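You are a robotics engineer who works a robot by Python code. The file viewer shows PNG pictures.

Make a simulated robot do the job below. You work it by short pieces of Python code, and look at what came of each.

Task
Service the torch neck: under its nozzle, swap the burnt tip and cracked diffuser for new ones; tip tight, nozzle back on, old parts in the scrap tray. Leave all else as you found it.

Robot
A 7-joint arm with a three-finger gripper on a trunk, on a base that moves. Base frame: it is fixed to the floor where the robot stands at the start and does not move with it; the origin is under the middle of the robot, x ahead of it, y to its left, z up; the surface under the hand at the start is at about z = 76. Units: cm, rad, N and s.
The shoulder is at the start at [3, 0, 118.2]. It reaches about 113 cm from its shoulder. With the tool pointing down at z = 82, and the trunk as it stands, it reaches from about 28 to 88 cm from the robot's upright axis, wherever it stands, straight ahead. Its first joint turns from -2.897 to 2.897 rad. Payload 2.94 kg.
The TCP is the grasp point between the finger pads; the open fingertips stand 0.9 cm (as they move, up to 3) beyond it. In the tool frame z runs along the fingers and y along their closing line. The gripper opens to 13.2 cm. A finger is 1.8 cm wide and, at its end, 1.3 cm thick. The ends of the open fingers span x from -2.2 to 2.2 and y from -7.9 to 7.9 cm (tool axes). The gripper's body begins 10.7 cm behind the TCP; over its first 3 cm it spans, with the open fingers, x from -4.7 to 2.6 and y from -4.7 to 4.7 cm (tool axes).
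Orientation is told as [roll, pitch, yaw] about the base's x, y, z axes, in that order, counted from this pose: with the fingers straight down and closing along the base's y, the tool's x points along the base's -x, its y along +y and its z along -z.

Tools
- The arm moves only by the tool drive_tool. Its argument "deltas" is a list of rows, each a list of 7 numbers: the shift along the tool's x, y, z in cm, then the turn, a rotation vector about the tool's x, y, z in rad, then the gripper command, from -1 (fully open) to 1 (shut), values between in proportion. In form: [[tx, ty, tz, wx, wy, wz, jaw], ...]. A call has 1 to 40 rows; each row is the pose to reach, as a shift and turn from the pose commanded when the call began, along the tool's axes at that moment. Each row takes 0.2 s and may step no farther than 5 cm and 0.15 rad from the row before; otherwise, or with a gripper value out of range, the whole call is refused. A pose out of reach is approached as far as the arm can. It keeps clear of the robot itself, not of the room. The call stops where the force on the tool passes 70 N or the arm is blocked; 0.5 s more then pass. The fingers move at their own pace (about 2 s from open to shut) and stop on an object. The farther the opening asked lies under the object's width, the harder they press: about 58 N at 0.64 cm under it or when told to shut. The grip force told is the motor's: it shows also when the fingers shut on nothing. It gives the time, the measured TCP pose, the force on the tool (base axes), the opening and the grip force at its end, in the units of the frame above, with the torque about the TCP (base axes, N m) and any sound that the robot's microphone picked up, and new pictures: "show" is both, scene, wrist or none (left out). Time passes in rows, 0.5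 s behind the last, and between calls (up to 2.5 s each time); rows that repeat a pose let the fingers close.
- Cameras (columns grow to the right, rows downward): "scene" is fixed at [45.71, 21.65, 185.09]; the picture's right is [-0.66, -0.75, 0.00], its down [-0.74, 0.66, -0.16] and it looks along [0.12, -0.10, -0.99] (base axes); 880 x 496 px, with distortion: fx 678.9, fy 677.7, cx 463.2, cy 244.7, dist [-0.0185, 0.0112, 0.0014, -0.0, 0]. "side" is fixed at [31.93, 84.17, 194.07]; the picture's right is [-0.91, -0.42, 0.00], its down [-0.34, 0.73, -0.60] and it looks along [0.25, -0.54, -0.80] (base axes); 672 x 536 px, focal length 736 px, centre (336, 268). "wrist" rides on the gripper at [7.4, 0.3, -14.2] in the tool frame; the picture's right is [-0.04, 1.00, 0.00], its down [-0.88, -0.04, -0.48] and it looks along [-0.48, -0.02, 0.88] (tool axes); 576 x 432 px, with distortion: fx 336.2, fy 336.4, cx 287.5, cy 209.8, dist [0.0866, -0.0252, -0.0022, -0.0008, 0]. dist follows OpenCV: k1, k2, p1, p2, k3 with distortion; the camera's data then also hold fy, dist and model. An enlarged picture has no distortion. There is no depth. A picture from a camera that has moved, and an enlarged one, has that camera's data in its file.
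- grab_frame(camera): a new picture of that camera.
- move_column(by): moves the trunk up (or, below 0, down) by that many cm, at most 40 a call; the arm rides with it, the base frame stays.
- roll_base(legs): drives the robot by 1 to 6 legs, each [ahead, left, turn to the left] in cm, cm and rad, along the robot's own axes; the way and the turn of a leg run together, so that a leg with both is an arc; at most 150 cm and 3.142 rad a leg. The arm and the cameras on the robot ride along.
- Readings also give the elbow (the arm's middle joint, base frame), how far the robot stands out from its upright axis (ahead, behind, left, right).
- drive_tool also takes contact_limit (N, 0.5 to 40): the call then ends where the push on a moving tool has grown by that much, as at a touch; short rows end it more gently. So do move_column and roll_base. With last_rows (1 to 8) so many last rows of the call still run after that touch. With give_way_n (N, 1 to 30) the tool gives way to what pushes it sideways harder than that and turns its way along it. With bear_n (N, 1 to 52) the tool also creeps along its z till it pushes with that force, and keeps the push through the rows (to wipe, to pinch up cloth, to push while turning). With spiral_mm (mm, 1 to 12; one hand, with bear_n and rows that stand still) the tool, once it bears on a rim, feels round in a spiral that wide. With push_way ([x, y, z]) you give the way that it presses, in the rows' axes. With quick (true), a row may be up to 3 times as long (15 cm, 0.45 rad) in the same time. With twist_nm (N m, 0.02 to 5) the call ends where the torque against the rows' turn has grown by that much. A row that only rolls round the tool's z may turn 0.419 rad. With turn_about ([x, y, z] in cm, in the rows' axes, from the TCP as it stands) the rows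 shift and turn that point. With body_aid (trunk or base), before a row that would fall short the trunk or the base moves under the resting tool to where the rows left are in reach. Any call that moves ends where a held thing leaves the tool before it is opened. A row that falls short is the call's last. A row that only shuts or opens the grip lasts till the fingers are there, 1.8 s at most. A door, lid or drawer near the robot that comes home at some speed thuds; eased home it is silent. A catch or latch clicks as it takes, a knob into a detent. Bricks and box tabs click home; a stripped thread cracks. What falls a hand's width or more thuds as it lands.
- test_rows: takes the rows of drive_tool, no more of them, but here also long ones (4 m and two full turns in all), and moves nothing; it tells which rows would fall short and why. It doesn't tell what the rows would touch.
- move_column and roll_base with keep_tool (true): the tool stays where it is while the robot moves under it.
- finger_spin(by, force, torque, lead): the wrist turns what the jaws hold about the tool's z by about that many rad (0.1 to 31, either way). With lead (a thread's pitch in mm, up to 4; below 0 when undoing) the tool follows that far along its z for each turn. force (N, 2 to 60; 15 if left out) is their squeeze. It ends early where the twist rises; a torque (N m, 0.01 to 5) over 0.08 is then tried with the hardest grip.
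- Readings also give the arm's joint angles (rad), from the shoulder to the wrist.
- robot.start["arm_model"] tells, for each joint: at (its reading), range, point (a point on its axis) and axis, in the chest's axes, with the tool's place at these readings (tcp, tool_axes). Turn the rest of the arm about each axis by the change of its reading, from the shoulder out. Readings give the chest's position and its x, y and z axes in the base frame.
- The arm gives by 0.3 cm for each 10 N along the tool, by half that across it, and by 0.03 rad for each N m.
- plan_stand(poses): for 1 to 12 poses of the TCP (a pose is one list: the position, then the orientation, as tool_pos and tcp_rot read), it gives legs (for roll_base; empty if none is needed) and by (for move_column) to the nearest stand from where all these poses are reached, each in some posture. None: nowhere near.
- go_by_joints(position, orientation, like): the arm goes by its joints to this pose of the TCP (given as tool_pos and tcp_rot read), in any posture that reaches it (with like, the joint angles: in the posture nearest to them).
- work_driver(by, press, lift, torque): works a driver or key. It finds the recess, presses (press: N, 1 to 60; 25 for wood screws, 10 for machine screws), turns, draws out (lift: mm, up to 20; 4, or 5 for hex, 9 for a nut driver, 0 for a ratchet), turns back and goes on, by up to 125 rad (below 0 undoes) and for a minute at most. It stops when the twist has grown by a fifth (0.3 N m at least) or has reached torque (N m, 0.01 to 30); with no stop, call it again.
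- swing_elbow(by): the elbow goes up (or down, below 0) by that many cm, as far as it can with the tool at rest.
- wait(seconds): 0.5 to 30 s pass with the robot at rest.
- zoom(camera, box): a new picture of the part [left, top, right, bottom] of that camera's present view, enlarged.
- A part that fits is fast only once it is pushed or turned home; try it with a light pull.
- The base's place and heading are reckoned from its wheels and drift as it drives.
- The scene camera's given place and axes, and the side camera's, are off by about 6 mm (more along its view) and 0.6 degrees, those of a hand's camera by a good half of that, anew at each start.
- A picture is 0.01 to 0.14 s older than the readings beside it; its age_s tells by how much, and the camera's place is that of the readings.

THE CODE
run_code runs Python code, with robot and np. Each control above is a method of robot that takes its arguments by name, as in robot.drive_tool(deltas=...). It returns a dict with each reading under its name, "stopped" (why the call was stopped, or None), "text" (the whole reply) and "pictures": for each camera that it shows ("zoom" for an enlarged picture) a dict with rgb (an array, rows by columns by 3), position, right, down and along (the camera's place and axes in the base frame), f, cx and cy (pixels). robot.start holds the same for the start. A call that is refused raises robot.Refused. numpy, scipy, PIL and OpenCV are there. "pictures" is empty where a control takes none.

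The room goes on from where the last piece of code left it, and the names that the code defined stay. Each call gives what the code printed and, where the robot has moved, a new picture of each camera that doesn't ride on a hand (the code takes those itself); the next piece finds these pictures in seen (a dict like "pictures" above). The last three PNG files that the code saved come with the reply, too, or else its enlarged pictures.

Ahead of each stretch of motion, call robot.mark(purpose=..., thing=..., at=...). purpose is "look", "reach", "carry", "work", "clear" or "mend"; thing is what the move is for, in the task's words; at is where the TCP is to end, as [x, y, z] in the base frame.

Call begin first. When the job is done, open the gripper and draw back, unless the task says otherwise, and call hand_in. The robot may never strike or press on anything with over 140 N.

Request:
begin()

```text
The code runs in /workdir/runs/start0.
time: 0.0
tool_pos: [46.54, -21.43, 113.24]
tcp_rot: [-0.001, 0.003, -0.001]
contact_force: [0.0, -0.8, 0.0]
moment: [-0.03, 0.01, 0.03]
gripper_width: 13.22
gripper_force: 0.1
joint angles: [0.461, 0.0, 0.356, 1.812, 0.002, 0.972, -0.461]
elbow: [13.47, -5.15, 160.15]
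trunk travel left (down, up): [-24.6, 29.4]
robot x, y, heading: [-0.08, 0.21, -0.005]
stands out: [52.9, 27.0, 27.2, 30.3]
chest position: [0.44, -0.04, 118.06]
chest axes: [[1.0, 0.0, -0.0033], [0.0, 1.0, 0.0004], [0.0033, -0.0004, 1.0]]
at 0 s; pictures: scene, side
```

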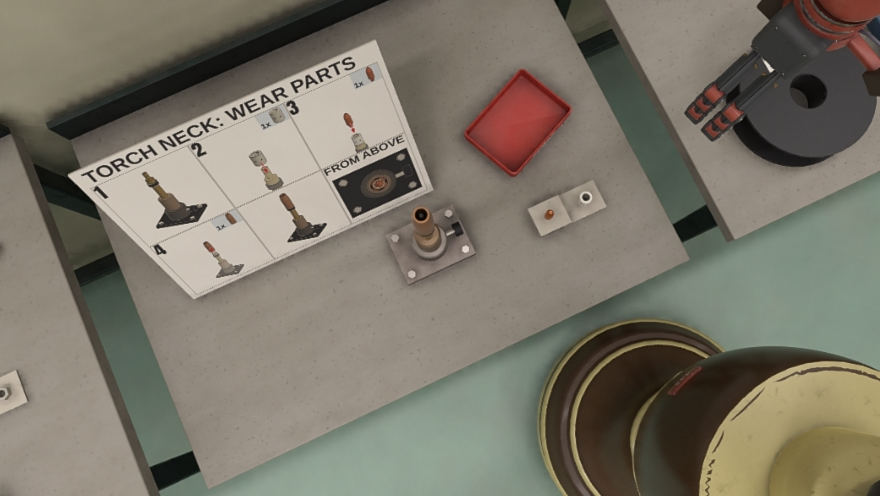

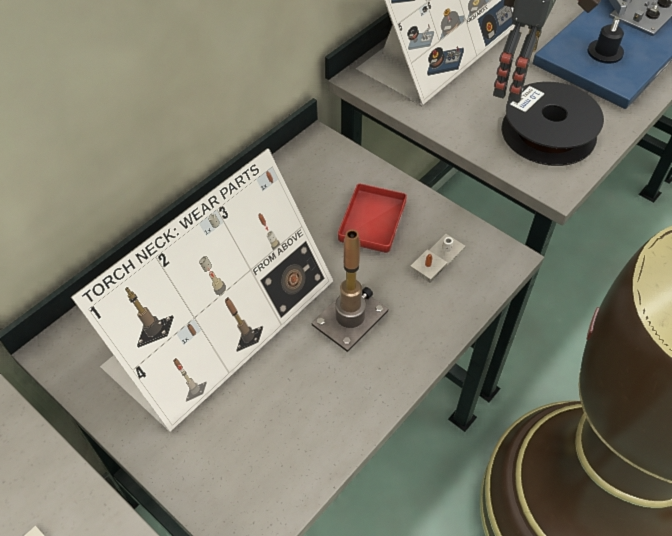

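```python
from PIL import Image
import json
print(robot.start.keys())
print(robot.start['arm_model'])
def save(p,name):
    Image.fromarray(np.asarray(p['rgb']).astype('uint8')).save(name)
def zoom(cam,box,name=None):
    r=robot.zoom(camera=cam,box=box)
    p=r['pictures']['zoom']
    if name: save(p,name)
    return p
z1=zoom('scene',[60,30,270,200],'z1.png')
z2=zoom('scene',[240,30,450,220],'z2.png')
z3=zoom('scene',[140,160,350,310],'z3.png')
print({k:(v if k!='rgb' else v.shape) for k,v in z1.items()})
```

```text
dict_keys(['stopped', 'text', 'time', 'tool_pos', 'tcp_rot', 'contact_force', 'moment', 'gripper_width', 'gripper_force', 'joint angles', 'elbow', 'trunk travel left (down, up)', 'robot x, y, heading', 'stands out', 'chest position', 'chest axes', 'pictures', 'arm_model'])
{'at': [0.46077, -0.00052, 0.35675, 1.81183, 0.00122, 0.97145, -0.46147], 'range': [[-2.86234, 2.86234], [-1.46608, 2.05949], [-0.45379, 1.65806], [0.03491, 2.56563], [-2.86234, 2.86234], [-2.00713, 2.00713], [-3.00197, 3.00197]], 'point': [[2.67, 0.04, -17.68], [2.61, 0.05, 0.12], [2.53, 0.07, 22.48], [12.94, -5.12, 42.02], [24.83, -11.02, 38.07], [45.67, -21.35, 22.36], [45.71, -21.35, 15.36]], 'axis': [[0.0033, -0.0004, -1.0], [0.4447, 0.8957, 0.0011], [0.4447, 0.8957, 0.0011], [0.4447, 0.8957, 0.0011], [0.7425, -0.3679, -0.5598], [0.4452, 0.8954, 0.002], [0.0055, -0.0005, -1.0]], 'slides': [False, False, False, False, False, False, False], 'tcp': [45.82, -21.36, -4.44], 'tool_axes': [[-1.0, 0.0, -0.0055], [0.0, 1.0, -0.0005], [0.0055, -0.0005, -1.0]]}
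{'position': array([ 45.71,  21.65, 185.09]), 'right': array([-0.6643, -0.7474,  0.    ]), 'down': array([-0.7383,  0.6562, -0.1559]), 'along': array([ 0.1165, -0.1036, -0.9878]), 'f': 1962.0, 'cx': 1306.3, 'cy': 627.1, 'age_s': 0.102, 'rgb': (497, 880, 3)}
at 0 s; pictures: z1.png, z2.png, z3.png
```

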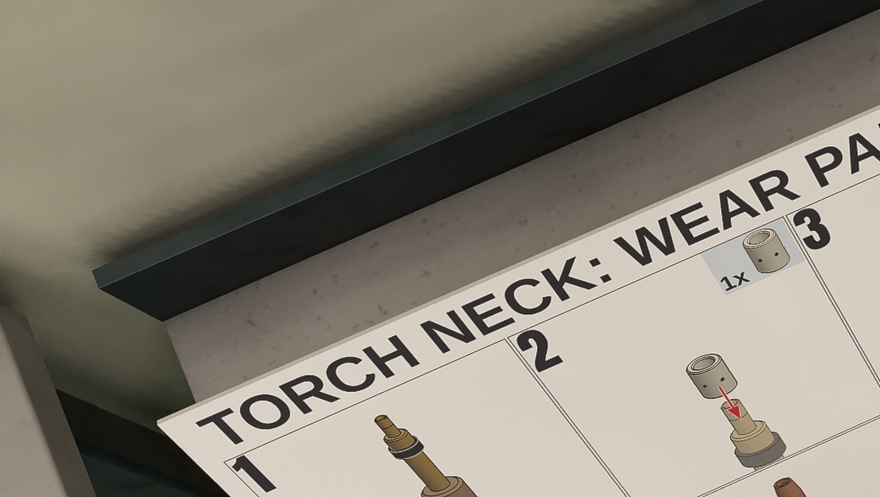

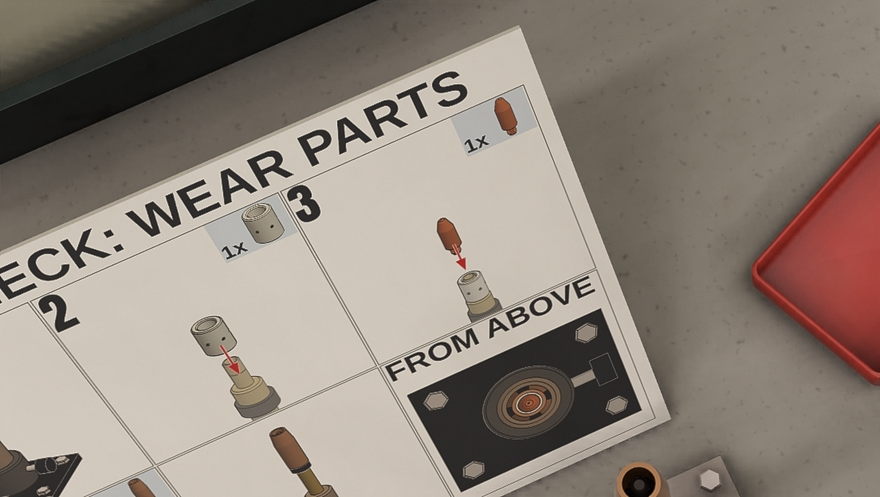

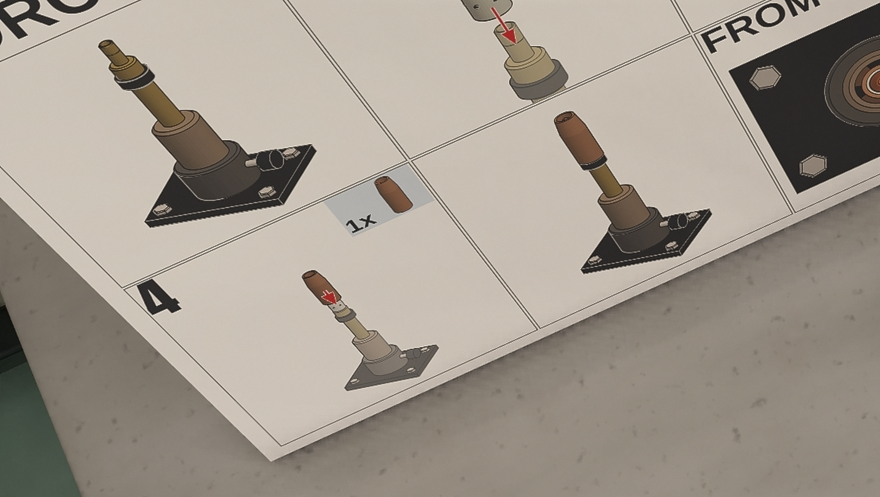

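```python
zs_t=zoom('scene',[360,200,507,283],'z1.png')
zs_p=zoom('scene',[495,168,642,251],'z2.png')
zd_t=zoom('side',[285,222,420,330],'z3.png')
```

```text
at 0 s; pictures: z1.png, z2.png, z3.png
```

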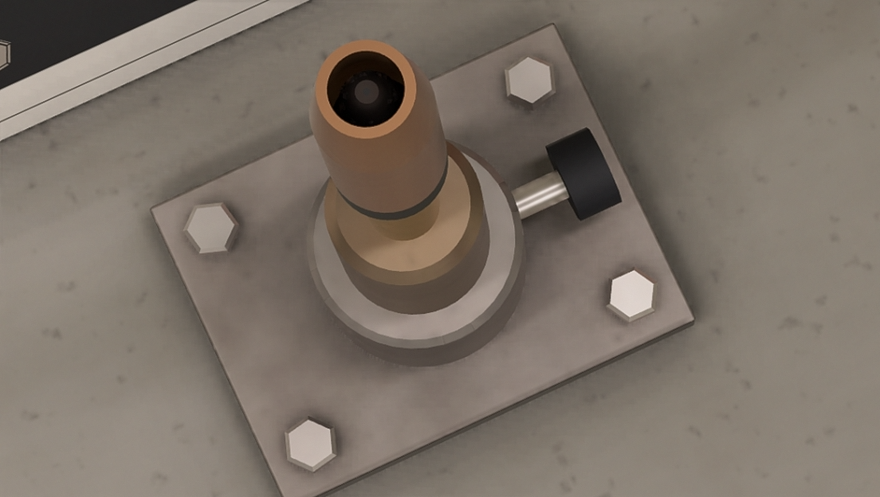

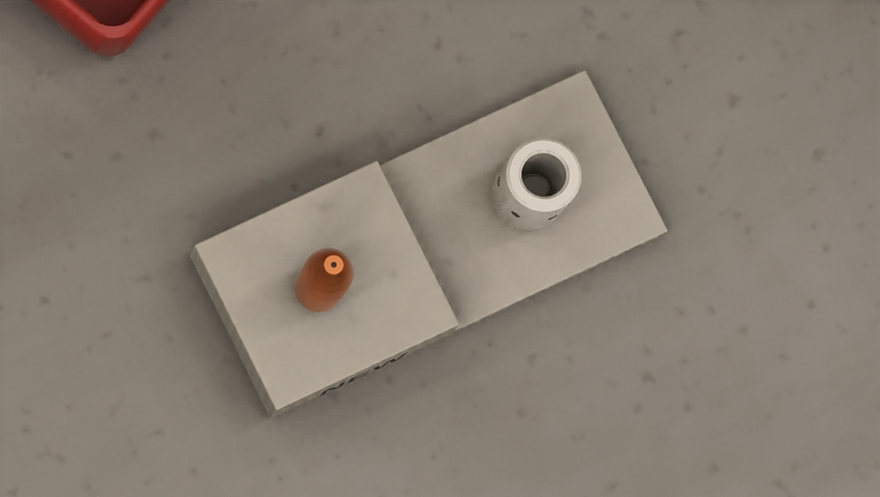

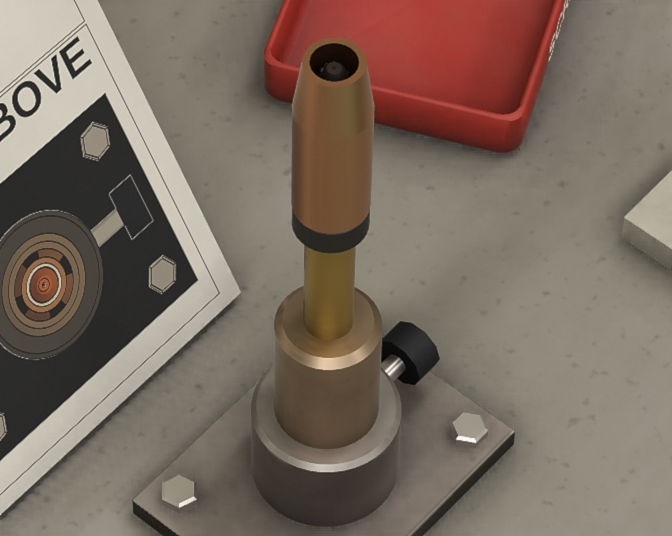

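```python
zd_p=zoom('side',[385,215,497,304],'z4.png')
zd_n=zoom('side',[296,220,408,309],'z5.png')
w=robot.grab_frame(camera='wrist'); save(w['pictures']['wrist'],'w.png')
print({k:(v if k!='rgb' else v.shape) for k,v in w['pictures']['wrist'].items()})
print(w['text'])
```

```text
{'position': array([ 39.06, -21.09, 127.39]), 'right': array([4.48e-02, 9.99e-01, 2.00e-04]), 'down': array([ 0.8794, -0.0396,  0.4744]), 'along': array([ 0.474 , -0.021 , -0.8803]), 'f': 336.2, 'cx': 287.5, 'cy': 209.8, 'fy': 336.4, 'dist': array([ 0.0866, -0.0252, -0.0022, -0.0008,  0.    ]), 'model': 'radial', 'age_s': 0.034, 'rgb': (432, 576, 3)}
taken
at 0 s; pictures: z4.png, z5.png, w.png
```

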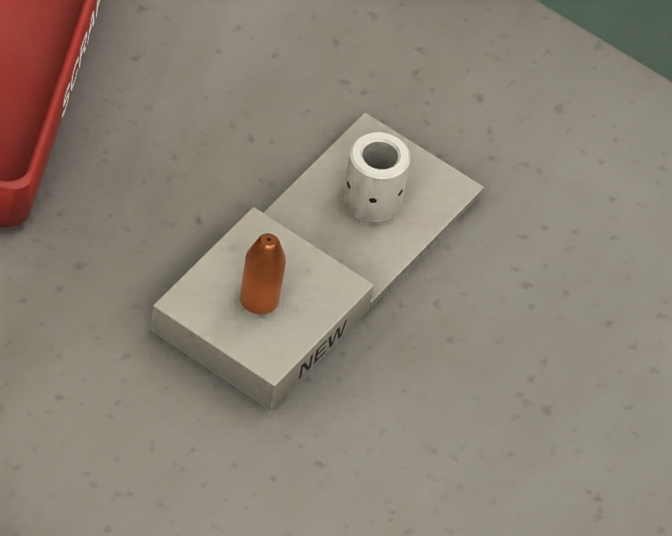

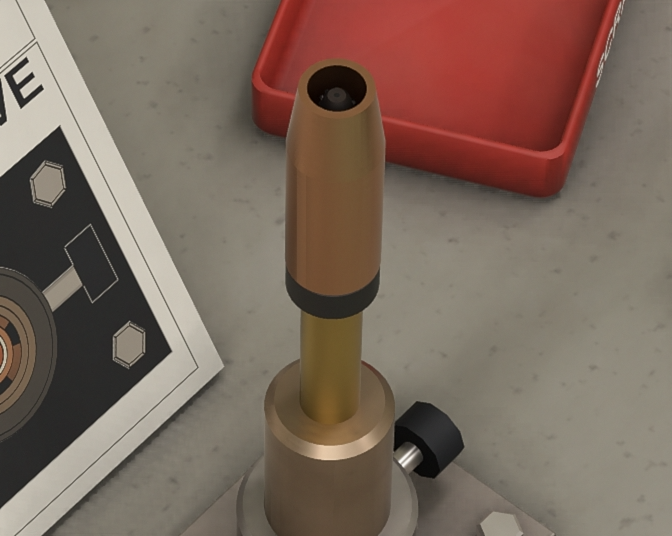

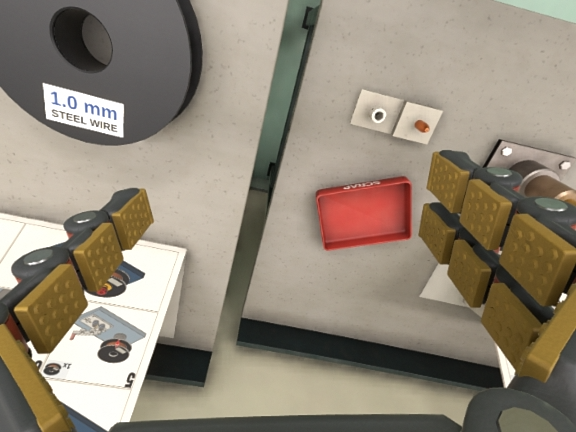

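```python
import cv2
np.set_printoptions(precision=3,suppress=True,linewidth=150)
w0=w['pictures']['wrist']
zw_p=zoom('wrist',[345,80,453,161],'z1.png')
zw_f=zoom('wrist',[400,130,576,330],'z2.png')
zw_t=zoom('wrist',[0,150,200,330],'z3.png')
def ray(p,u,v):
    fx=p['f']; fy=p.get('fy',fx)
    if 'dist' in p and p['dist'] is not None:
        K=np.array([[fx,0,p['cx']],[0,fy,p['cy']],[0,0,1]])
        x,y=cv2.undistortPoints(np.array([[[u,v]]],float),K,np.array(p['dist'],float))[0,0]
    else:
        x=(u-p['cx'])/fx; y=(v-p['cy'])/fy
    d=np.array(p['right'])*x+np.array(p['down'])*y+np.array(p['along'])
    return np.array(p['position'],float),d/np.linalg.norm(d)
def tri(*rays):
    A=np.zeros((3,3));b=np.zeros(3)
    for o,d in rays:
        M=np.eye(3)-np.outer(d,d);A+=M;b+=M@o
    X=np.linalg.solve(A,b)
    return X,[float(np.linalg.norm(np.cross(X-o,d))) for o,d in rays]
def onz(r,z):
    o,d=r;return o+d*(z-o[2])/d[2]
def proj(p,X):
    X=np.atleast_2d(X)-np.array(p['position'])
    c=np.stack([X@p['right'],X@p['down'],X@p['along']],1)
    fx=p['f']; fy=p.get('fy',fx)
    K=np.array([[fx,0,p['cx']],[0,fy,p['cy']],[0,0,1]])
    D=np.array(p['dist'],float) if 'dist' in p else np.zeros(5)
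    return cv2.projectPoints(c.astype(float),np.zeros(3),np.zeros(3),K,D)[0][:,0]
print('nozzle top',tri(ray(zs_t,365.5,89),ray(zd_n,337.5,88)))
print('old tip top',tri(ray(zs_t,366.5,91),ray(zd_n,337,94)))
print('new tip top',tri(ray(zs_p,333.5,264.5),ray(zd_p,268.5,239.5)))
print('new diff top',tri(ray(zs_p,544,175),ray(zd_p,380,155)))
print('bolt',tri(ray(zs_t,631,294),ray(zd_t,470,427)))
print('bolt',tri(ray(zs_t,310,444),ray(zd_t,179,490)))
print('block c',tri(ray(zs_p,585,71),ray(zd_p,365,113)),tri(ray(zs_p,667,231),ray(zd_p,484,187)))
print('block c',tri(ray(zs_p,196,245),ray(zd_p,153,306)),tri(ray(zs_p,276,410),ray(zd_p,273,386)))
```

```text
nozzle top (array([ 61.556,  14.301, 101.883]), [0.2973634130216399, 0.29736341302162705])
old tip top (array([ 61.567,  14.29 , 101.608]), [0.29381234727244365, 0.2938123472724248])
new tip top (array([52.418, -2.962, 81.229]), [0.3239696765441885, 0.32396967654417264])
new diff top (array([50.601, -9.239, 79.446]), [0.3196754143526638, 0.31967541435266517])
bolt (array([57.2  , 10.566, 78.094]), [0.3693516467720215, 0.36935164677200616])
bolt (array([61.757, 20.392, 83.556]), [2.348915450326868, 2.3489154503268495])
block c (array([ 52.097, -12.808,  76.955]), [0.32733684922239514, 0.3273368492223804]) (array([ 47.346, -11.405,  76.966]), [0.33438549032396403, 0.33438549032398496])
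block c (array([55.498, -1.332, 77.921]), [0.3262749166915667, 0.3262749166915688]) (array([50.753,  0.125, 77.981]), [0.3131738924686698, 0.31317389246869026])
at 0 s; pictures: z1.png, z2.png, z3.png
```

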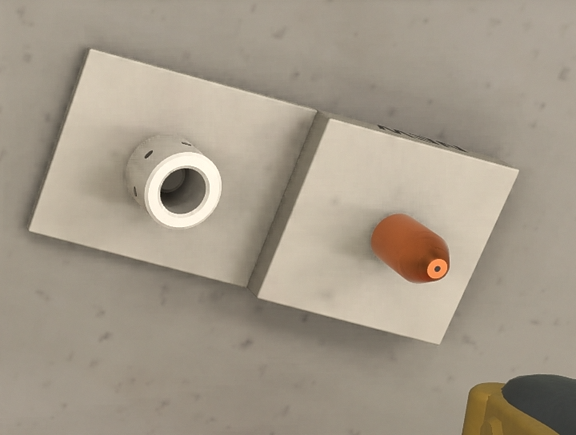

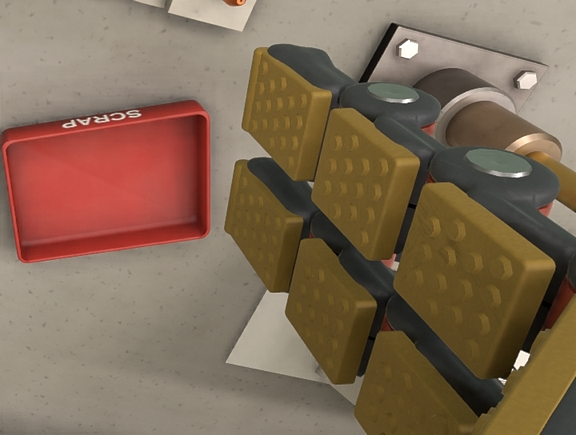

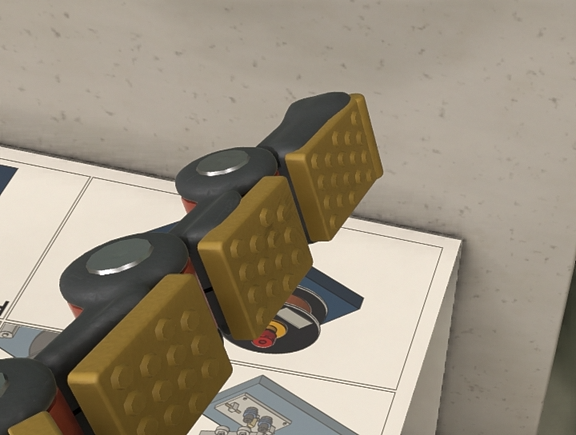

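```python
from scipy.spatial.transform import Rotation as Rot
from scipy.optimize import least_squares
S0=robot.start['pictures']['scene']; D0=robot.start['pictures']['side']
print({k:(v if k!='rgb' else v.shape) for k,v in S0.items()})
print({k:(v if k!='rgb' else v.shape) for k,v in D0.items()})
print('card TR',tri(ray(S0,376,41),ray(D0,270,149)))
print('card BR',tri(ray(S0,433,189),ray(D0,333,281)))
print('card TL',tri(ray(S0,68,175),ray(D0,72,295)))
print('card BL',tri(ray(S0,194,299),ray(D0,170,431)))
print('table corner',tri(ray(S0,689,259),ray(D0,543,256)))
zs_tr=zoom('scene',[420,65,625,181],'z1.png')
zd_tr=zoom('side',[320,175,432,264],'z2.png')
zw_tr=zoom('wrist',[305,165,425,255],'z3.png')
```

```text
{'position': array([ 45.71,  21.65, 185.09]), 'right': array([-0.664, -0.747,  0.   ]), 'down': array([-0.738,  0.656, -0.156]), 'along': array([ 0.117, -0.104, -0.988]), 'f': 678.9, 'cx': 463.2, 'cy': 244.7, 'fy': 677.7, 'dist': array([-0.018,  0.011,  0.001, -0.   ,  0.   ]), 'model': 'radial', 'age_s': 0.102, 'rgb': (496, 880, 3)}
{'position': array([ 31.93,  84.17, 194.07]), 'right': array([-0.908, -0.419,  0.   ]), 'down': array([-0.335,  0.727, -0.599]), 'along': array([ 0.251, -0.544, -0.801]), 'f': 736.3, 'cx': 336.0, 'cy': 268.0, 'age_s': 0.063, 'rgb': (536, 672, 3)}
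card TR (array([ 82.073,   3.845, 103.557]), [0.4070417312094773, 0.4070417312095043])
card BR (array([68.213,  7.812, 77.033]), [0.4116763777191345, 0.41167637771912535])
card TL (array([ 94.145,  43.826, 103.769]), [0.24125041309432996, 0.24125041309431264])
card BL (array([79.988, 48.081, 77.332]), [0.33644434077908825, 0.3364443407790889])
table corner (array([ 32.326, -15.371,  77.052]), [0.2704354518855643, 0.2704354518855576])
at 0 s; pictures: z1.png, z2.png, z3.png
```

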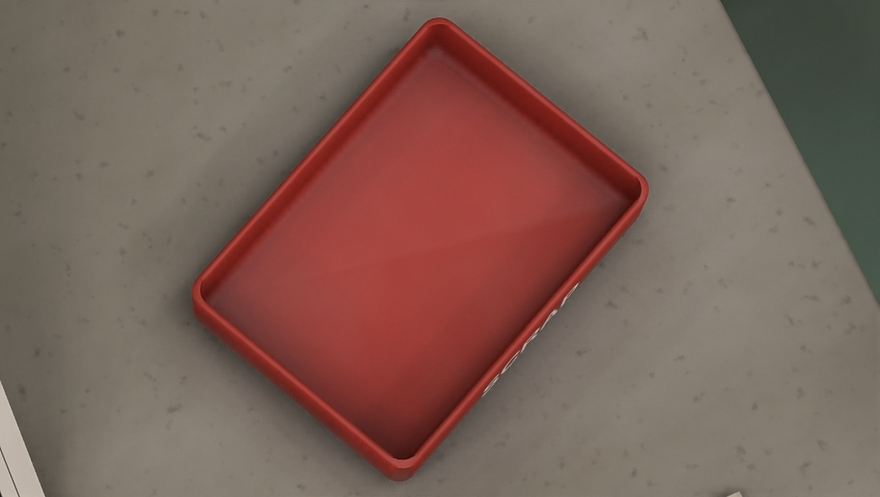

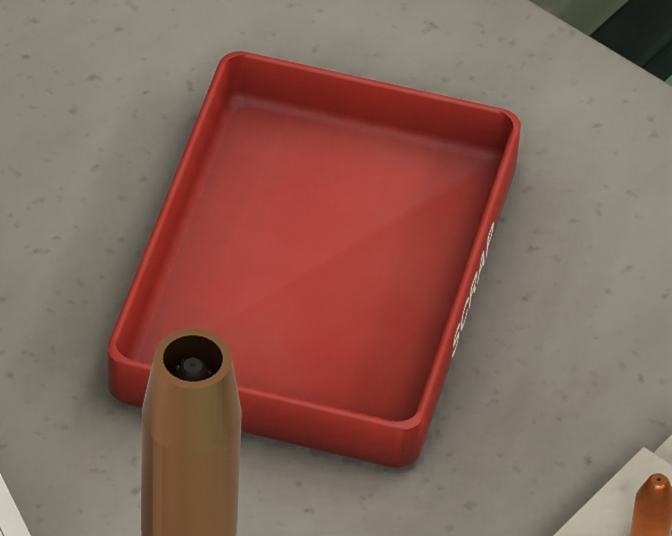

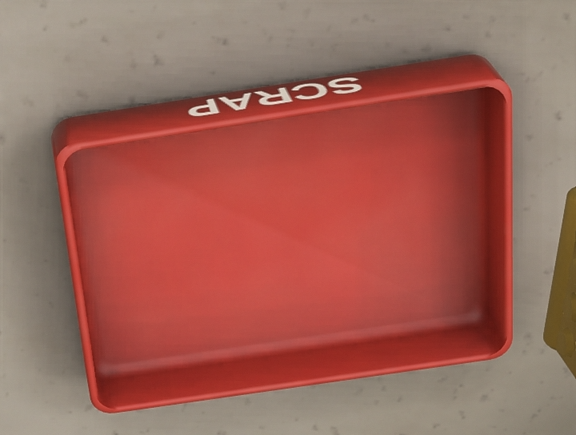

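```python
zs_g=zoom('scene',[660,55,820,145],'z1.png')
zd_g=zoom('side',[460,10,585,110],'z2.png')
zs_c=zoom('scene',[235,110,382,193],'z3.png')
```

```text
at 0 s; pictures: z1.png, z2.png, z3.png
```

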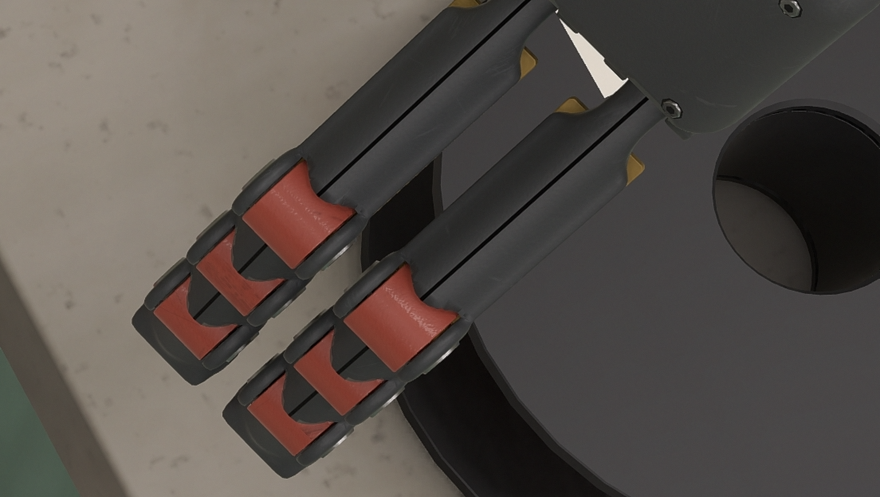

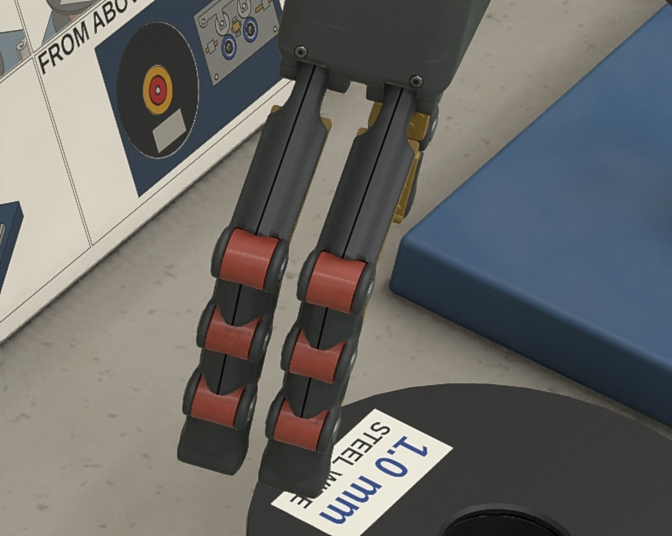

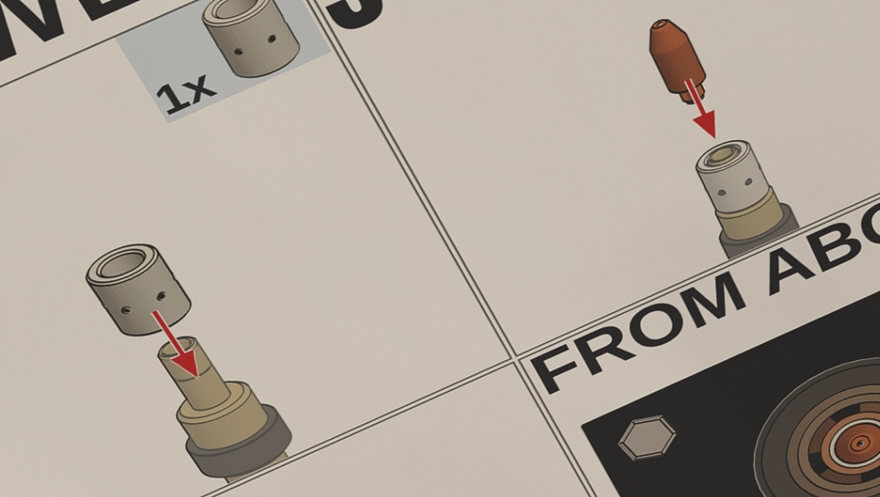

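```python
OBS=[]  # cam, pic, name, u, v, sigma(px)
def ob(cam,p,name,u,v,s=1.5): OBS.append((cam,{k:x for k,x in p.items() if k!='rgb'},name,u,v,s))
ob('scene',zs_t,'noz',365.5,89); ob('side',zd_n,'noz',337.5,88)
ob('scene',zs_p,'tip',333.5,264.5); ob('side',zd_p,'tip',268.5,239.5); ob('wrist',zw_p,'tip',437.5,268.5)
ob('scene',zs_p,'dif',544,175); ob('side',zd_p,'dif',380,155); ob('wrist',zw_p,'dif',183,190.5)
ob('scene',zs_p,'b1',585,71); ob('side',zd_p,'b1',365,113); ob('wrist',zw_p,'b1',29,231)
ob('scene',zs_p,'b2',667,231); ob('side',zd_p,'b2',484,187); ob('wrist',zw_p,'b2',91,49)
ob('scene',zs_p,'b3',196,245); ob('side',zd_p,'b3',153,306); ob('wrist',zw_p,'b3',440,344)
ob('scene',zs_p,'b4',276,410); ob('side',zd_p,'b4',273,386); ob('wrist',zw_p,'b4',519,170)
ob('scene',zs_p,'b5',377,162); ob('side',zd_p,'b5',254,207); ob('wrist',zw_p,'b5',258,297)
ob('scene',zs_p,'b6',458,324); ob('side',zd_p,'b6',373,285); ob('wrist',zw_p,'b6',329,118)
ob('scene',zs_t,'bolt1',631,294); ob('side',zd_t,'bolt1',470,427); ob('wrist',zw_f,'bolt1',409,49)
ob('scene',zs_t,'bolt2',310,444); ob('wrist',zw_f,'bolt2',528,80)
ob('scene',zs_t,'bolt3',209,228); ob('side',zd_t,'bolt3',179,490)
ob('scene',zs_tr,'t1',438,20,3); ob('side',zd_tr,'t1',229,55,3); ob('wrist',zw_tr,'t1',98,408,3)
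ob('scene',zs_tr,'t2',646,188,3); ob('side',zd_tr,'t2',516,116,3); ob('wrist',zw_tr,'t2',63,154,3)
ob('scene',zs_tr,'t3',402,464,3); ob('side',zd_tr,'t3',412,423,3); ob('wrist',zw_tr,'t3',504,87,3)
ob('scene',zs_tr,'t4',197,291,3); ob('side',zd_tr,'t4',113,355,3); ob('wrist',zw_tr,'t4',505,351,3)
ob('scene',S0,'cTR',376,41,1); ob('side',D0,'cTR',270,149,1)
ob('scene',S0,'cTL',68,175,1); ob('side',D0,'cTL',72,295,1)
ob('scene',S0,'cBL',194,299,1); ob('side',D0,'cBL',170,431,1)
ob('scene',S0,'tc',689,259,1); ob('side',D0,'tc',543,256,1)
CAL={'scene':np.zeros(6),'side':np.zeros(6),'wrist':np.zeros(6)}
def corr(p,cam,cal=None):
    c=(cal or CAL)[cam]
    R=np.stack([p['right'],p['down'],p['along']],1).astype(float)
    U,_,Vt=np.linalg.svd(R);R=U@Vt
    q=dict(p); q['position']=np.array(p['position'])+R@c[:3]
    R2=R@Rot.from_rotvec(c[3:]).as_matrix()
    q['right'],q['down'],q['along']=R2.T
    return q
PT={}
def bundle(extra=None,verbose=True):
    names=sorted({o[2] for o in OBS})
    X0=[tri(*[ray(corr(o[1],o[0]),o[3],o[4]) for o in OBS if o[2]==n])[0] for n in names]
    cams=['scene','side','wrist']
    def unpack(x):
        return {c:x[6*i:6*i+6] for i,c in enumerate(cams)},{n:x[18+3*i:21+3*i] for i,n in enumerate(names)}
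    sig={'scene':[.4,.4,.7,.006,.006,.006],'side':[.4,.4,.7,.006,.006,.006],'wrist':[.2,.2,.35,.0035,.0035,.0035]}
    def res(x):
        cal,P=unpack(x);r=[]
        for cam,p,n,u,v,s in OBS:
            r+=list((proj(corr(p,cam,cal),P[n])[0]-[u,v])/s)
        for c in cams: r+=list(cal[c]/sig[c])
        for grp in (['b1','b2'],['b3','b4','b5','b6'],['bolt1','bolt2','bolt3']):
            r+=[(P[g][2]-P[grp[0]][2])/0.02 for g in grp[1:]]
        r+=[(P[g][2]-P['t1'][2])/0.05 for g in ['t2','t3','t4']]
        if extra: r+=list(extra(cal,P))
        return np.array(r)
    x0=np.concatenate([CAL[c] for c in cams]+X0)
    s=least_squares(res,x0,loss='soft_l1',x_scale='jac')
    cal,P=unpack(s.x);CAL.update(cal);PT.update(P)
    sd=np.sqrt(np.diag(np.linalg.inv(s.jac.T@s.jac)))
    if verbose:
        for c in cams: print(c,np.round(cal[c],4).tolist())
        for i,n in enumerate(names): print(n,P[n],sd[18+3*i:21+3*i])
        r=res(s.x)[:2*len(OBS)].reshape(-1,2)
        print('rms',np.sqrt((r**2).mean()),[(o[0],o[2],np.round(q,1).tolist()) for o,q in zip(OBS,r) if abs(q).max()>2])
bundle()
```

```text
scene [0.1204, 0.0551, 0.3706, -0.003, -0.0005, 0.0021]
side [-0.1841, 0.1012, 0.0094, -0.0002, -0.0017, 0.0027]
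wrist [-0.0198, 0.0183, -0.1308, 0.0002, 0.0008, -0.0017]
b1 [ 52.063 -12.374  77.079] [0.295 0.247 0.566]
b2 [ 47.333 -10.965  77.08 ] [0.284 0.244 0.565]
b3 [55.475 -0.965 78.007] [0.301 0.249 0.536]
b4 [50.756  0.45  78.004] [0.289 0.249 0.536]
b5 [53.908 -6.173 78.011] [0.296 0.246 0.537]
b6 [49.199 -4.773 78.005] [0.285 0.245 0.537]
bolt1 [57.232 10.827 78.03 ] [0.308 0.272 0.529]
bolt2 [59.912 19.829 78.03 ] [0.322 0.296 0.53 ]
bolt3 [66.054 18.026 78.031] [0.34  0.293 0.529]
cBL [80.109 48.249 77.104] [0.462 0.432 0.695]
cTL [ 94.305  43.903 103.422] [0.499 0.394 0.537]
cTR [ 82.113   3.959 103.311] [0.426 0.326 0.6  ]
dif [50.571 -8.848 79.504] [0.286 0.241 0.54 ]
noz [ 61.577  14.464 101.709] [0.281 0.255 0.419]
t1 [ 73.243 -15.946  79.101] [0.375 0.279 0.546]
t2 [ 62.947 -17.297  79.107] [0.331 0.267 0.549]
t3 [61.116 -3.051 79.109] [0.322 0.256 0.546]
t4 [71.337 -1.709 79.099] [0.362 0.265 0.546]
tc [ 32.361 -14.86   77.224] [0.305 0.407 0.821]
tip [52.405 -2.627 81.238] [0.287 0.241 0.514]
rms 0.28828048818348667 []
at 0 s; pictures: none, as the robot has not moved
```

```python
R0=np.diag([-1.,1,-1])
def Rof(rpy): return Rot.from_euler('xyz',rpy).as_matrix()@R0
ST=dict(robot.start); JAW=[-1.0]
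def g_of(w): return float(np.clip(1-2*w/13.2,-1,1))
def upd(r,pr=True):
    global ST
    ST=r
    if pr:
        print('t',r['time'],'pos',r['tool_pos'],'rot',r['tcp_rot'],'F',r['contact_force'],'M',r['moment'],'w',r['gripper_width'],'gf',r['gripper_force'],'stop',r['stopped'])
        known=('time','tool_pos','tcp_rot','contact_force','moment','gripper_','elbow','trunk','robot x','stands','chest')
        for l in r['text'].splitlines():
            if not l.startswith(known): print('   ',l)
    return r
def pose(): return np.array(ST['tool_pos'],float),Rof(ST['tcp_rot'])
def rows_for(Ps,Rs,Gs):
    p,R=pose()
    return [list(map(float,np.r_[R.T@(P-p),(Rot.from_matrix(R.T@Q).as_rotvec() if Q is not None else np.zeros(3)),g])) for P,Q,g in zip(Ps,Rs,Gs)]
def plan(way,yaw=0.0,g=None,vmax=4.0,rnd=2.5,gspan=(0,0.7),nmin=3,hold=0):
    p,R=pose()
    W=[p]+[np.array(x,float) for x in way]
    pts=[W[0]]
    for i in range(1,len(W)-1):
        a,b,c=W[i-1],W[i],W[i+1]
        la,lc=np.linalg.norm(a-b),np.linalg.norm(c-b)
        ri=rnd[i-1] if np.ndim(rnd) else rnd
        A=b+(a-b)/la*min(ri,la/2);C=b+(c-b)/lc*min(ri*2,lc/2)
        for t in np.linspace(0,1,20): pts.append((1-t)**2*A+2*t*(1-t)*b+t*t*C)
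    pts.append(W[-1]);pts=np.array(pts)
    s=np.r_[0,np.cumsum(np.linalg.norm(np.diff(pts,axis=0),axis=1))];L=s[-1]
    rv=np.zeros(3) if yaw is None else Rot.from_matrix(R.T@Rof([0,0,yaw] if np.ndim(yaw)==0 else yaw)).as_rotvec()
    n=int(max(nmin,np.ceil(1.5*L/vmax),np.ceil(1.5*np.linalg.norm(rv)/0.14)))
    t=np.arange(1,n+1)/n;u=3*t**2-2*t**3
    Ps=[np.array([np.interp(x*L,s,pts[:,k]) for k in range(3)]) for x in u]
    Rs=[R@Rot.from_rotvec(rv*x).as_matrix() for x in u]
    g0=JAW[0];g1=g0 if g is None else g
    Gs=[g0+(g1-g0)*np.clip((x-gspan[0])/(gspan[1]-gspan[0]),0,1) for x in t]
    rows=rows_for(Ps,Rs,Gs)
    return rows+[rows[-1]]*hold
def drive(rows,**kw):
    r=robot.drive_tool(deltas=rows,**kw);JAW[0]=rows[-1][6]
    return upd(r)
rows=plan([[61.58,14.46,110],[61.58,14.46,106.5]],g=g_of(5.5),rnd=4)
print(len(rows),robot.test_rows(deltas=rows)['text'])
robot.mark(purpose='reach',thing='nozzle',at=[61.58,14.46,106.5])
r=drive(rows,show='wrist')
w1=r['pictures']['wrist'];save(w1,'w.png')
```

```text
16 every row is in reach
t 4.3 pos [61.41, 14.59, 106.84] rot [-0.003, -0.005, -0.001] F [0.6, 0.1, -0.1] M [-0.01, 0.0, -0.01] w 5.57 gf 0.0 stop None
    joint angles: [-0.244, 0.297, 0.363, 1.534, -0.005, 0.941, 0.25]
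    joints allow a turn about the tool's z of: [2.618, -3.142]
at 4 s; pictures: scene, side, w.png
```

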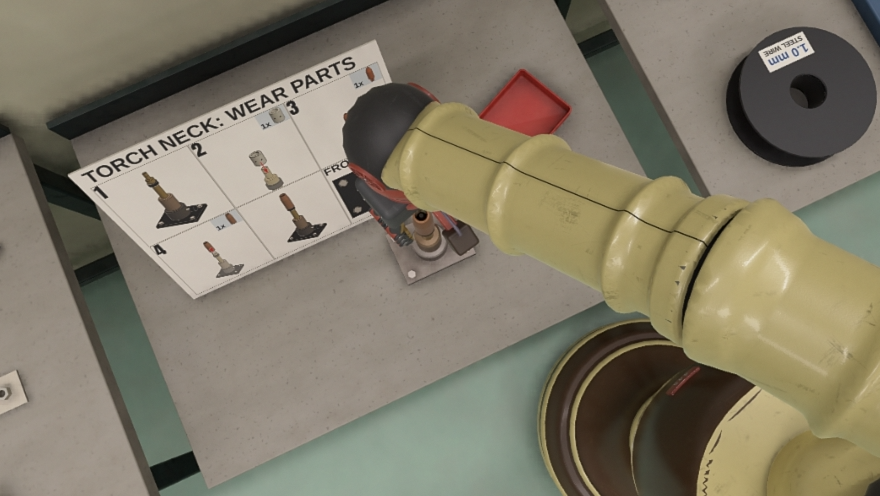

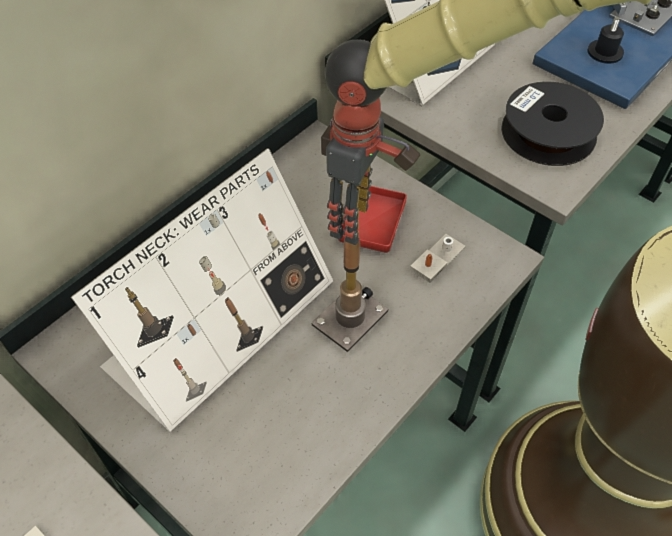

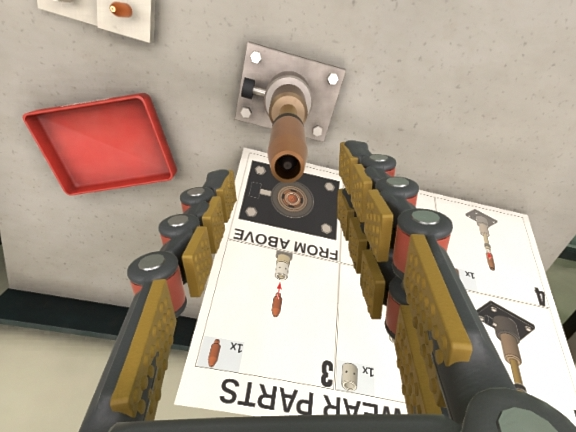

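```python
print(r['text'])
a1=zoom('wrist',[190,35,390,185],'z1.png')
a2=zoom('wrist',[10,0,274,198],'z2.png')
a3=zoom('wrist',[240,112,336,184],'z3.png')
print(w1['position'],a1['position'],a3['position'],w1['along'],a3['along'])
```

```text
time: 4.3
tool_pos: [61.41, 14.59, 106.84]
tcp_rot: [-0.003, -0.005, -0.001]
contact_force: [0.6, 0.1, -0.1]
moment: [-0.01, 0.0, -0.01]
gripper_width: 5.57
gripper_force: 0.0
joint angles: [-0.244, 0.297, 0.363, 1.534, -0.005, 0.941, 0.25]
elbow: [25.59, 5.91, 154.71]
joints allow a turn about the tool's z of: [2.618, -3.142]
trunk travel left (down, up): [-24.6, 29.4]
robot x, y, heading: [-0.08, 0.21, -0.005]
stands out: [67.2, 27.0, 27.6, 27.0]
chest position: [0.54, 0.31, 118.03]
chest axes: [[1.0, 0.0, -0.0046], [0.0, 1.0, -0.0019], [0.0046, 0.0019, 1.0]]
[ 53.83  15.1  120.93] [ 53.83  15.1  120.93] [ 53.83  15.1  120.93] [ 0.479 -0.025 -0.877] [ 0.479 -0.025 -0.877]
at 4 s; pictures: z1.png, z2.png, z3.png
```

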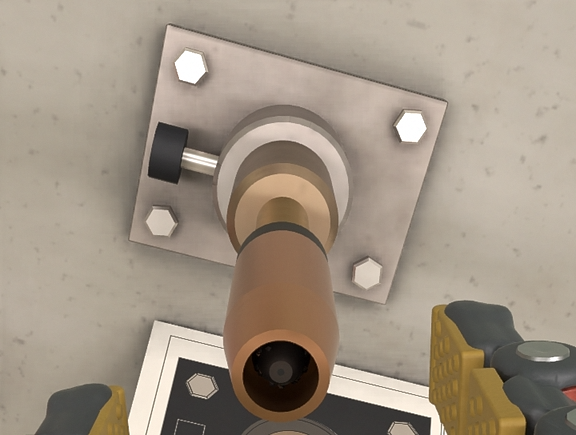

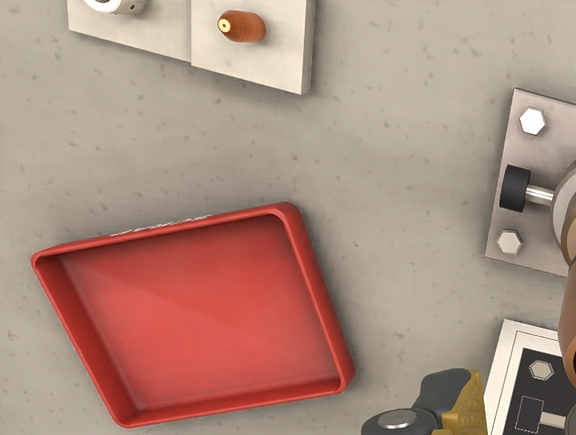

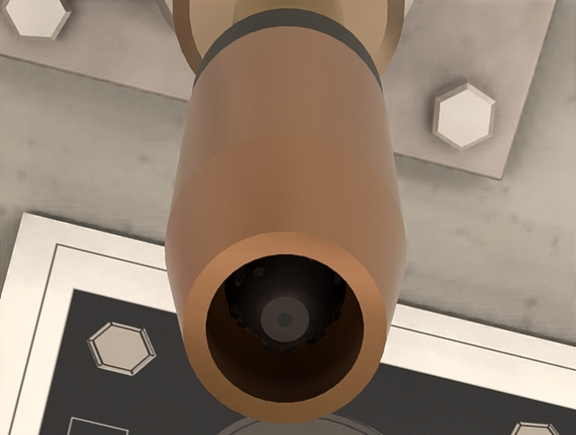

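```python
ob('wrist',a1,'bolt1',190,67);ob('wrist',a1,'bolt2',411,126.5);ob('wrist',a1,'bolt3',368,274);ob('wrist',a1,'bolt4',160,221.5)
ob('scene',zs_t,'bolt4',529,79)
ob('wrist',a3,'noz',284.5,326.5)
ob('wrist',a3,'otip',284.5,319);ob('scene',zs_t,'otip',366.5,91);ob('side',zd_n,'otip',337,94)
ob('wrist',a2,'tip',224,25.5);ob('wrist',a2,'b1',68,30);ob('wrist',a2,'b3',302,95);ob('wrist',a2,'b5',191,66)
ob('wrist',a2,'t1',121,425,3);ob('wrist',a2,'t2',34,260,3);ob('wrist',a2,'t3',280,212,3);ob('wrist',a2,'t4',344,388,3)
ob('wrist',a1,'p1',167,24);ob('wrist',a1,'p2',448,101);ob('wrist',a1,'p3',386,304);ob('wrist',a1,'p4',129,240)
ob('scene',zs_t,'p1',694,319);ob('scene',zs_t,'p3',151,209);ob('scene',zs_t,'p4',553,23)
ob('side',zd_t,'p1',514,431);ob('side',zd_t,'p3',133,500)
ob('wrist',zw_f,'p1',396,23);ob('wrist',zw_f,'p2',549,66)
bundle()
def circ(c,r,n=90):
    t=np.linspace(0,2*np.pi,n,endpoint=False)
    return np.array(c)+np.stack([r*np.cos(t),r*np.sin(t),0*t],1)
def overlay(p,cam,circles,name,pts=(),sc=2):
    im=cv2.resize(np.asarray(p['rgb']).astype('uint8'),None,fx=sc,fy=sc,interpolation=cv2.INTER_CUBIC)
    q=corr(p,cam)
    for c,rr in circles:
        for u,v in proj(q,circ(c,rr,60)): cv2.circle(im,(int(round((u+.5)*sc-.5)),int(round((v+.5)*sc-.5))),1,(0,255,0),-1)
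    for X in pts:
        u,v=proj(q,X)[0]; cv2.drawMarker(im,(int(round((u+.5)*sc-.5)),int(round((v+.5)*sc-.5))),(0,0,255),cv2.MARKER_CROSS,12)
    Image.fromarray(im).save(name)
N=PT['noz']
print('plate centre',np.mean([PT['bolt%d'%i] for i in (1,2,3,4)],0),np.mean([PT['p%d'%i] for i in (1,2,3,4)],0))
cs=[(N,1.04),(N,0.8),(N-[0,0,2],1.3),(N-[0,0,7],1.3),(N-[0,0,8],1.3)]
overlay(a3,'wrist',cs,'z1.png');overlay(zd_n,'side',cs,'z2.png')
```

```text
scene [0.1486, 0.1528, 0.2838, -0.0044, -0.0015, -0.0021]
side [0.0039, 0.4941, -0.3483, -0.0005, -0.0035, -0.0006]
wrist [-0.0647, 0.1108, -0.0104, 0.0042, 0.0021, -0.0059]
b1 [ 52.053 -12.336  76.583] [0.318 0.247 0.298]
b2 [ 47.291 -10.934  76.584] [0.316 0.246 0.298]
b3 [55.438 -0.836 77.531] [0.31  0.244 0.297]
b4 [50.683  0.561 77.529] [0.308 0.244 0.297]
b5 [53.885 -6.089 77.534] [0.312 0.247 0.297]
b6 [49.142 -4.697 77.529] [0.311 0.245 0.297]
bolt1 [57.151 11.009 77.567] [0.304 0.24  0.321]
bolt2 [59.8   20.065 77.567] [0.301 0.235 0.321]
bolt3 [65.979 18.282 77.569] [0.304 0.235 0.321]
bolt4 [63.51   9.077 76.662] [0.423 0.305 1.629]
cBL [79.959 48.704 76.688] [0.362 0.266 0.585]
cTL [ 94.28   44.38  103.063] [0.366 0.243 0.485]
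cTR [ 82.211   4.176 102.898] [0.354 0.293 0.53 ]
dif [50.543 -8.79  79.028] [0.31  0.243 0.3  ]
noz [ 61.526  14.641 101.276] [0.256 0.206 0.311]
otip [ 61.538  14.639 101.022] [0.256 0.206 0.311]
p1 [55.597 10.121 76.927] [0.306 0.241 0.334]
p2 [58.942 21.639 77.036] [0.306 0.237 0.38 ]
p3 [67.504 19.121 77.108] [0.306 0.236 0.355]
p4 [64.198  7.613 76.954] [0.383 0.292 1.237]
t1 [ 73.349 -15.835  78.602] [0.332 0.266 0.316]
t2 [ 63.028 -17.235  78.606] [0.322 0.259 0.317]
t3 [61.106 -2.918 78.612] [0.313 0.249 0.316]
t4 [71.378 -1.529 78.6  ] [0.318 0.249 0.318]
tc [ 32.266 -14.916  76.723] [0.349 0.408 0.665]
tip [52.357 -2.526 80.792] [0.303 0.24  0.297]
rms 0.3123477952504029 []
plate centre [61.61  14.608 77.341] [61.56  14.624 77.007]
at 4 s; pictures: z1.png, z2.png
```

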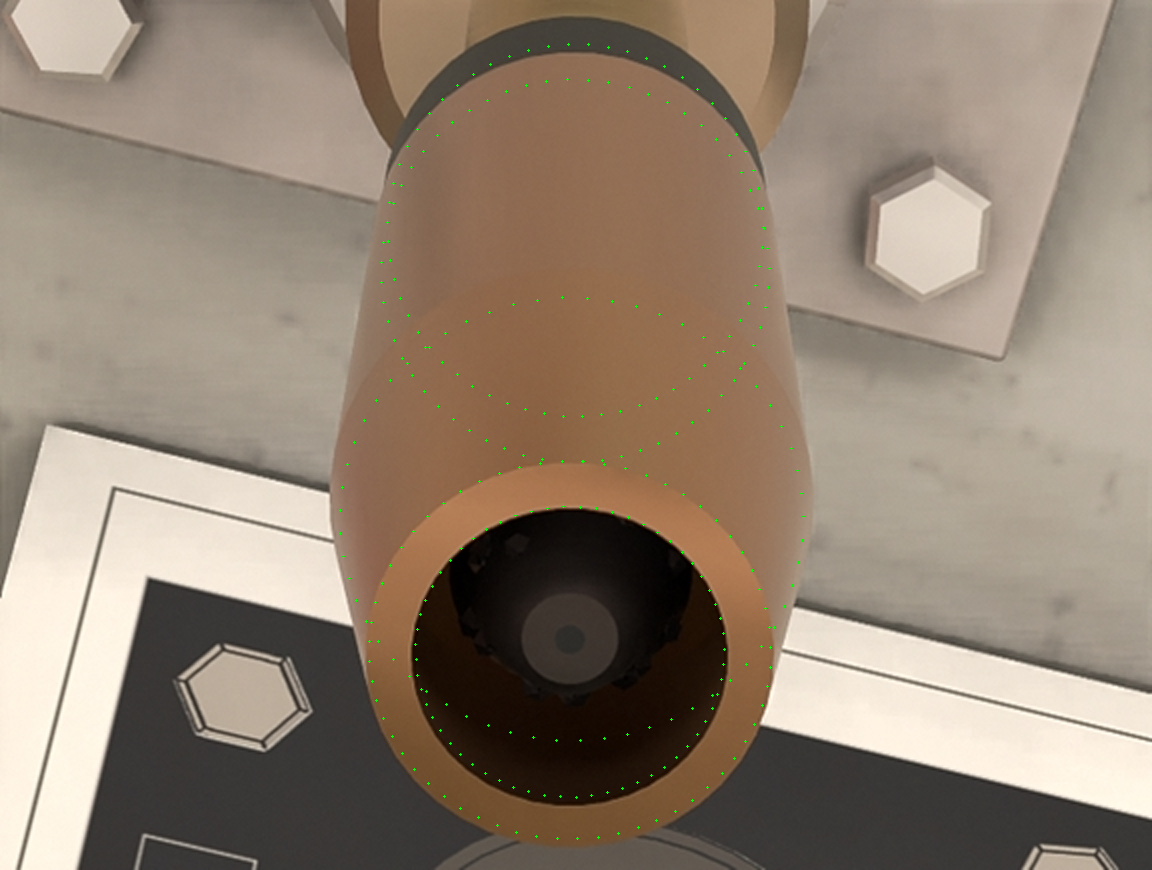

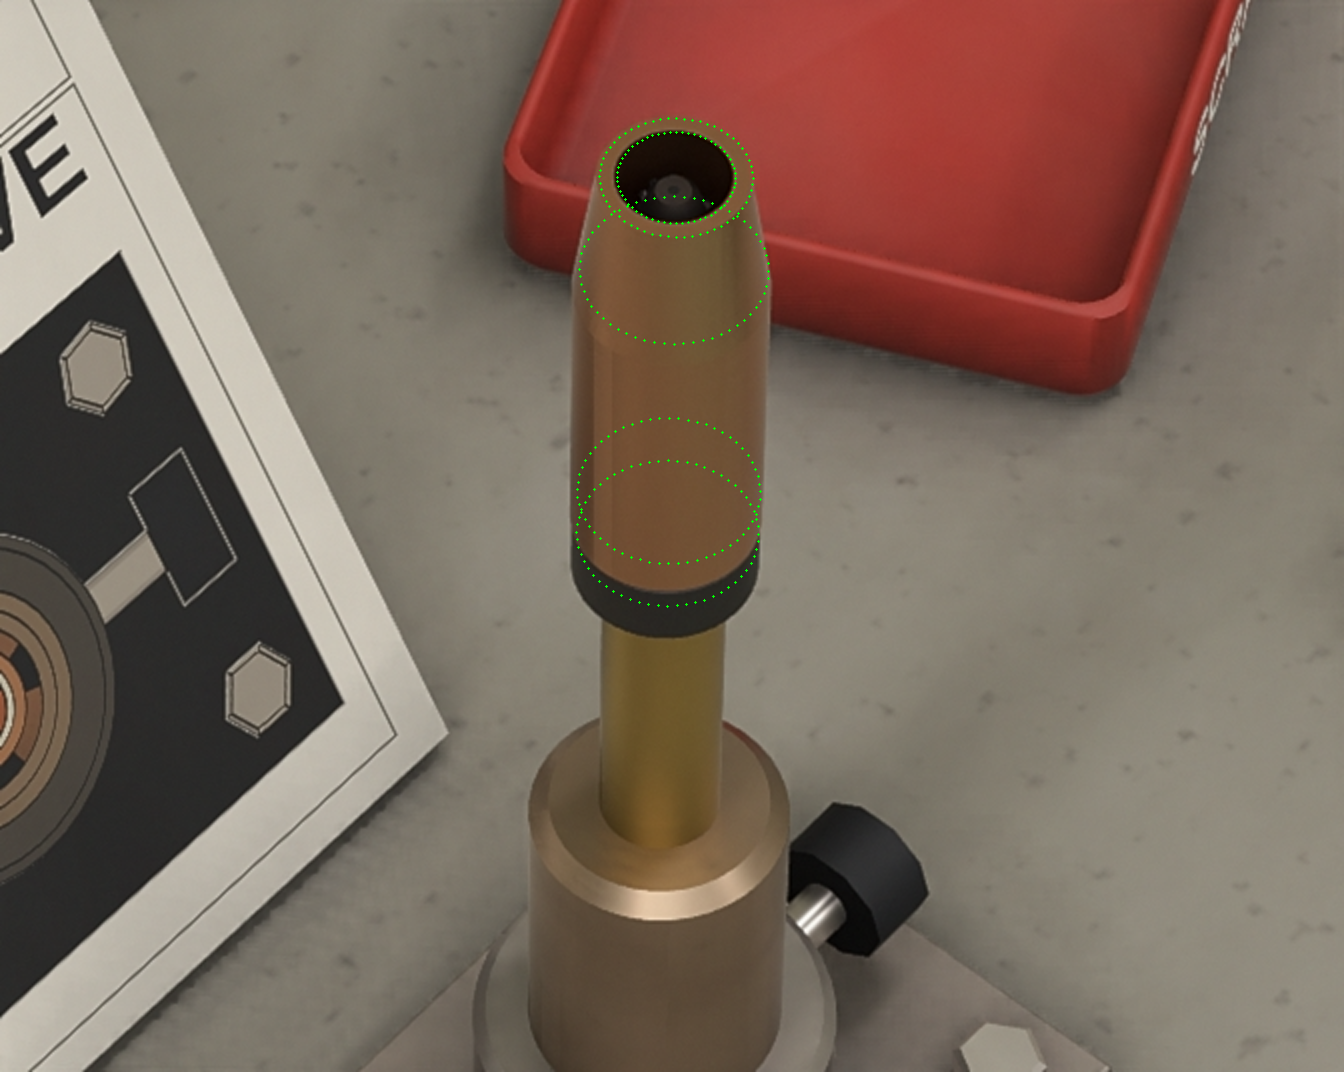

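```python
f1=zoom('wrist',[310,130,454,280],'z1.png')
f2=zoom('wrist',[160,160,280,250],'z2.png')
f3=zoom('scene',[360,190,450,265],'z3.png')
f4=zoom('side',[296,180,408,269])
```

```text
at 4 s; pictures: z1.png, z2.png, z3.png
```

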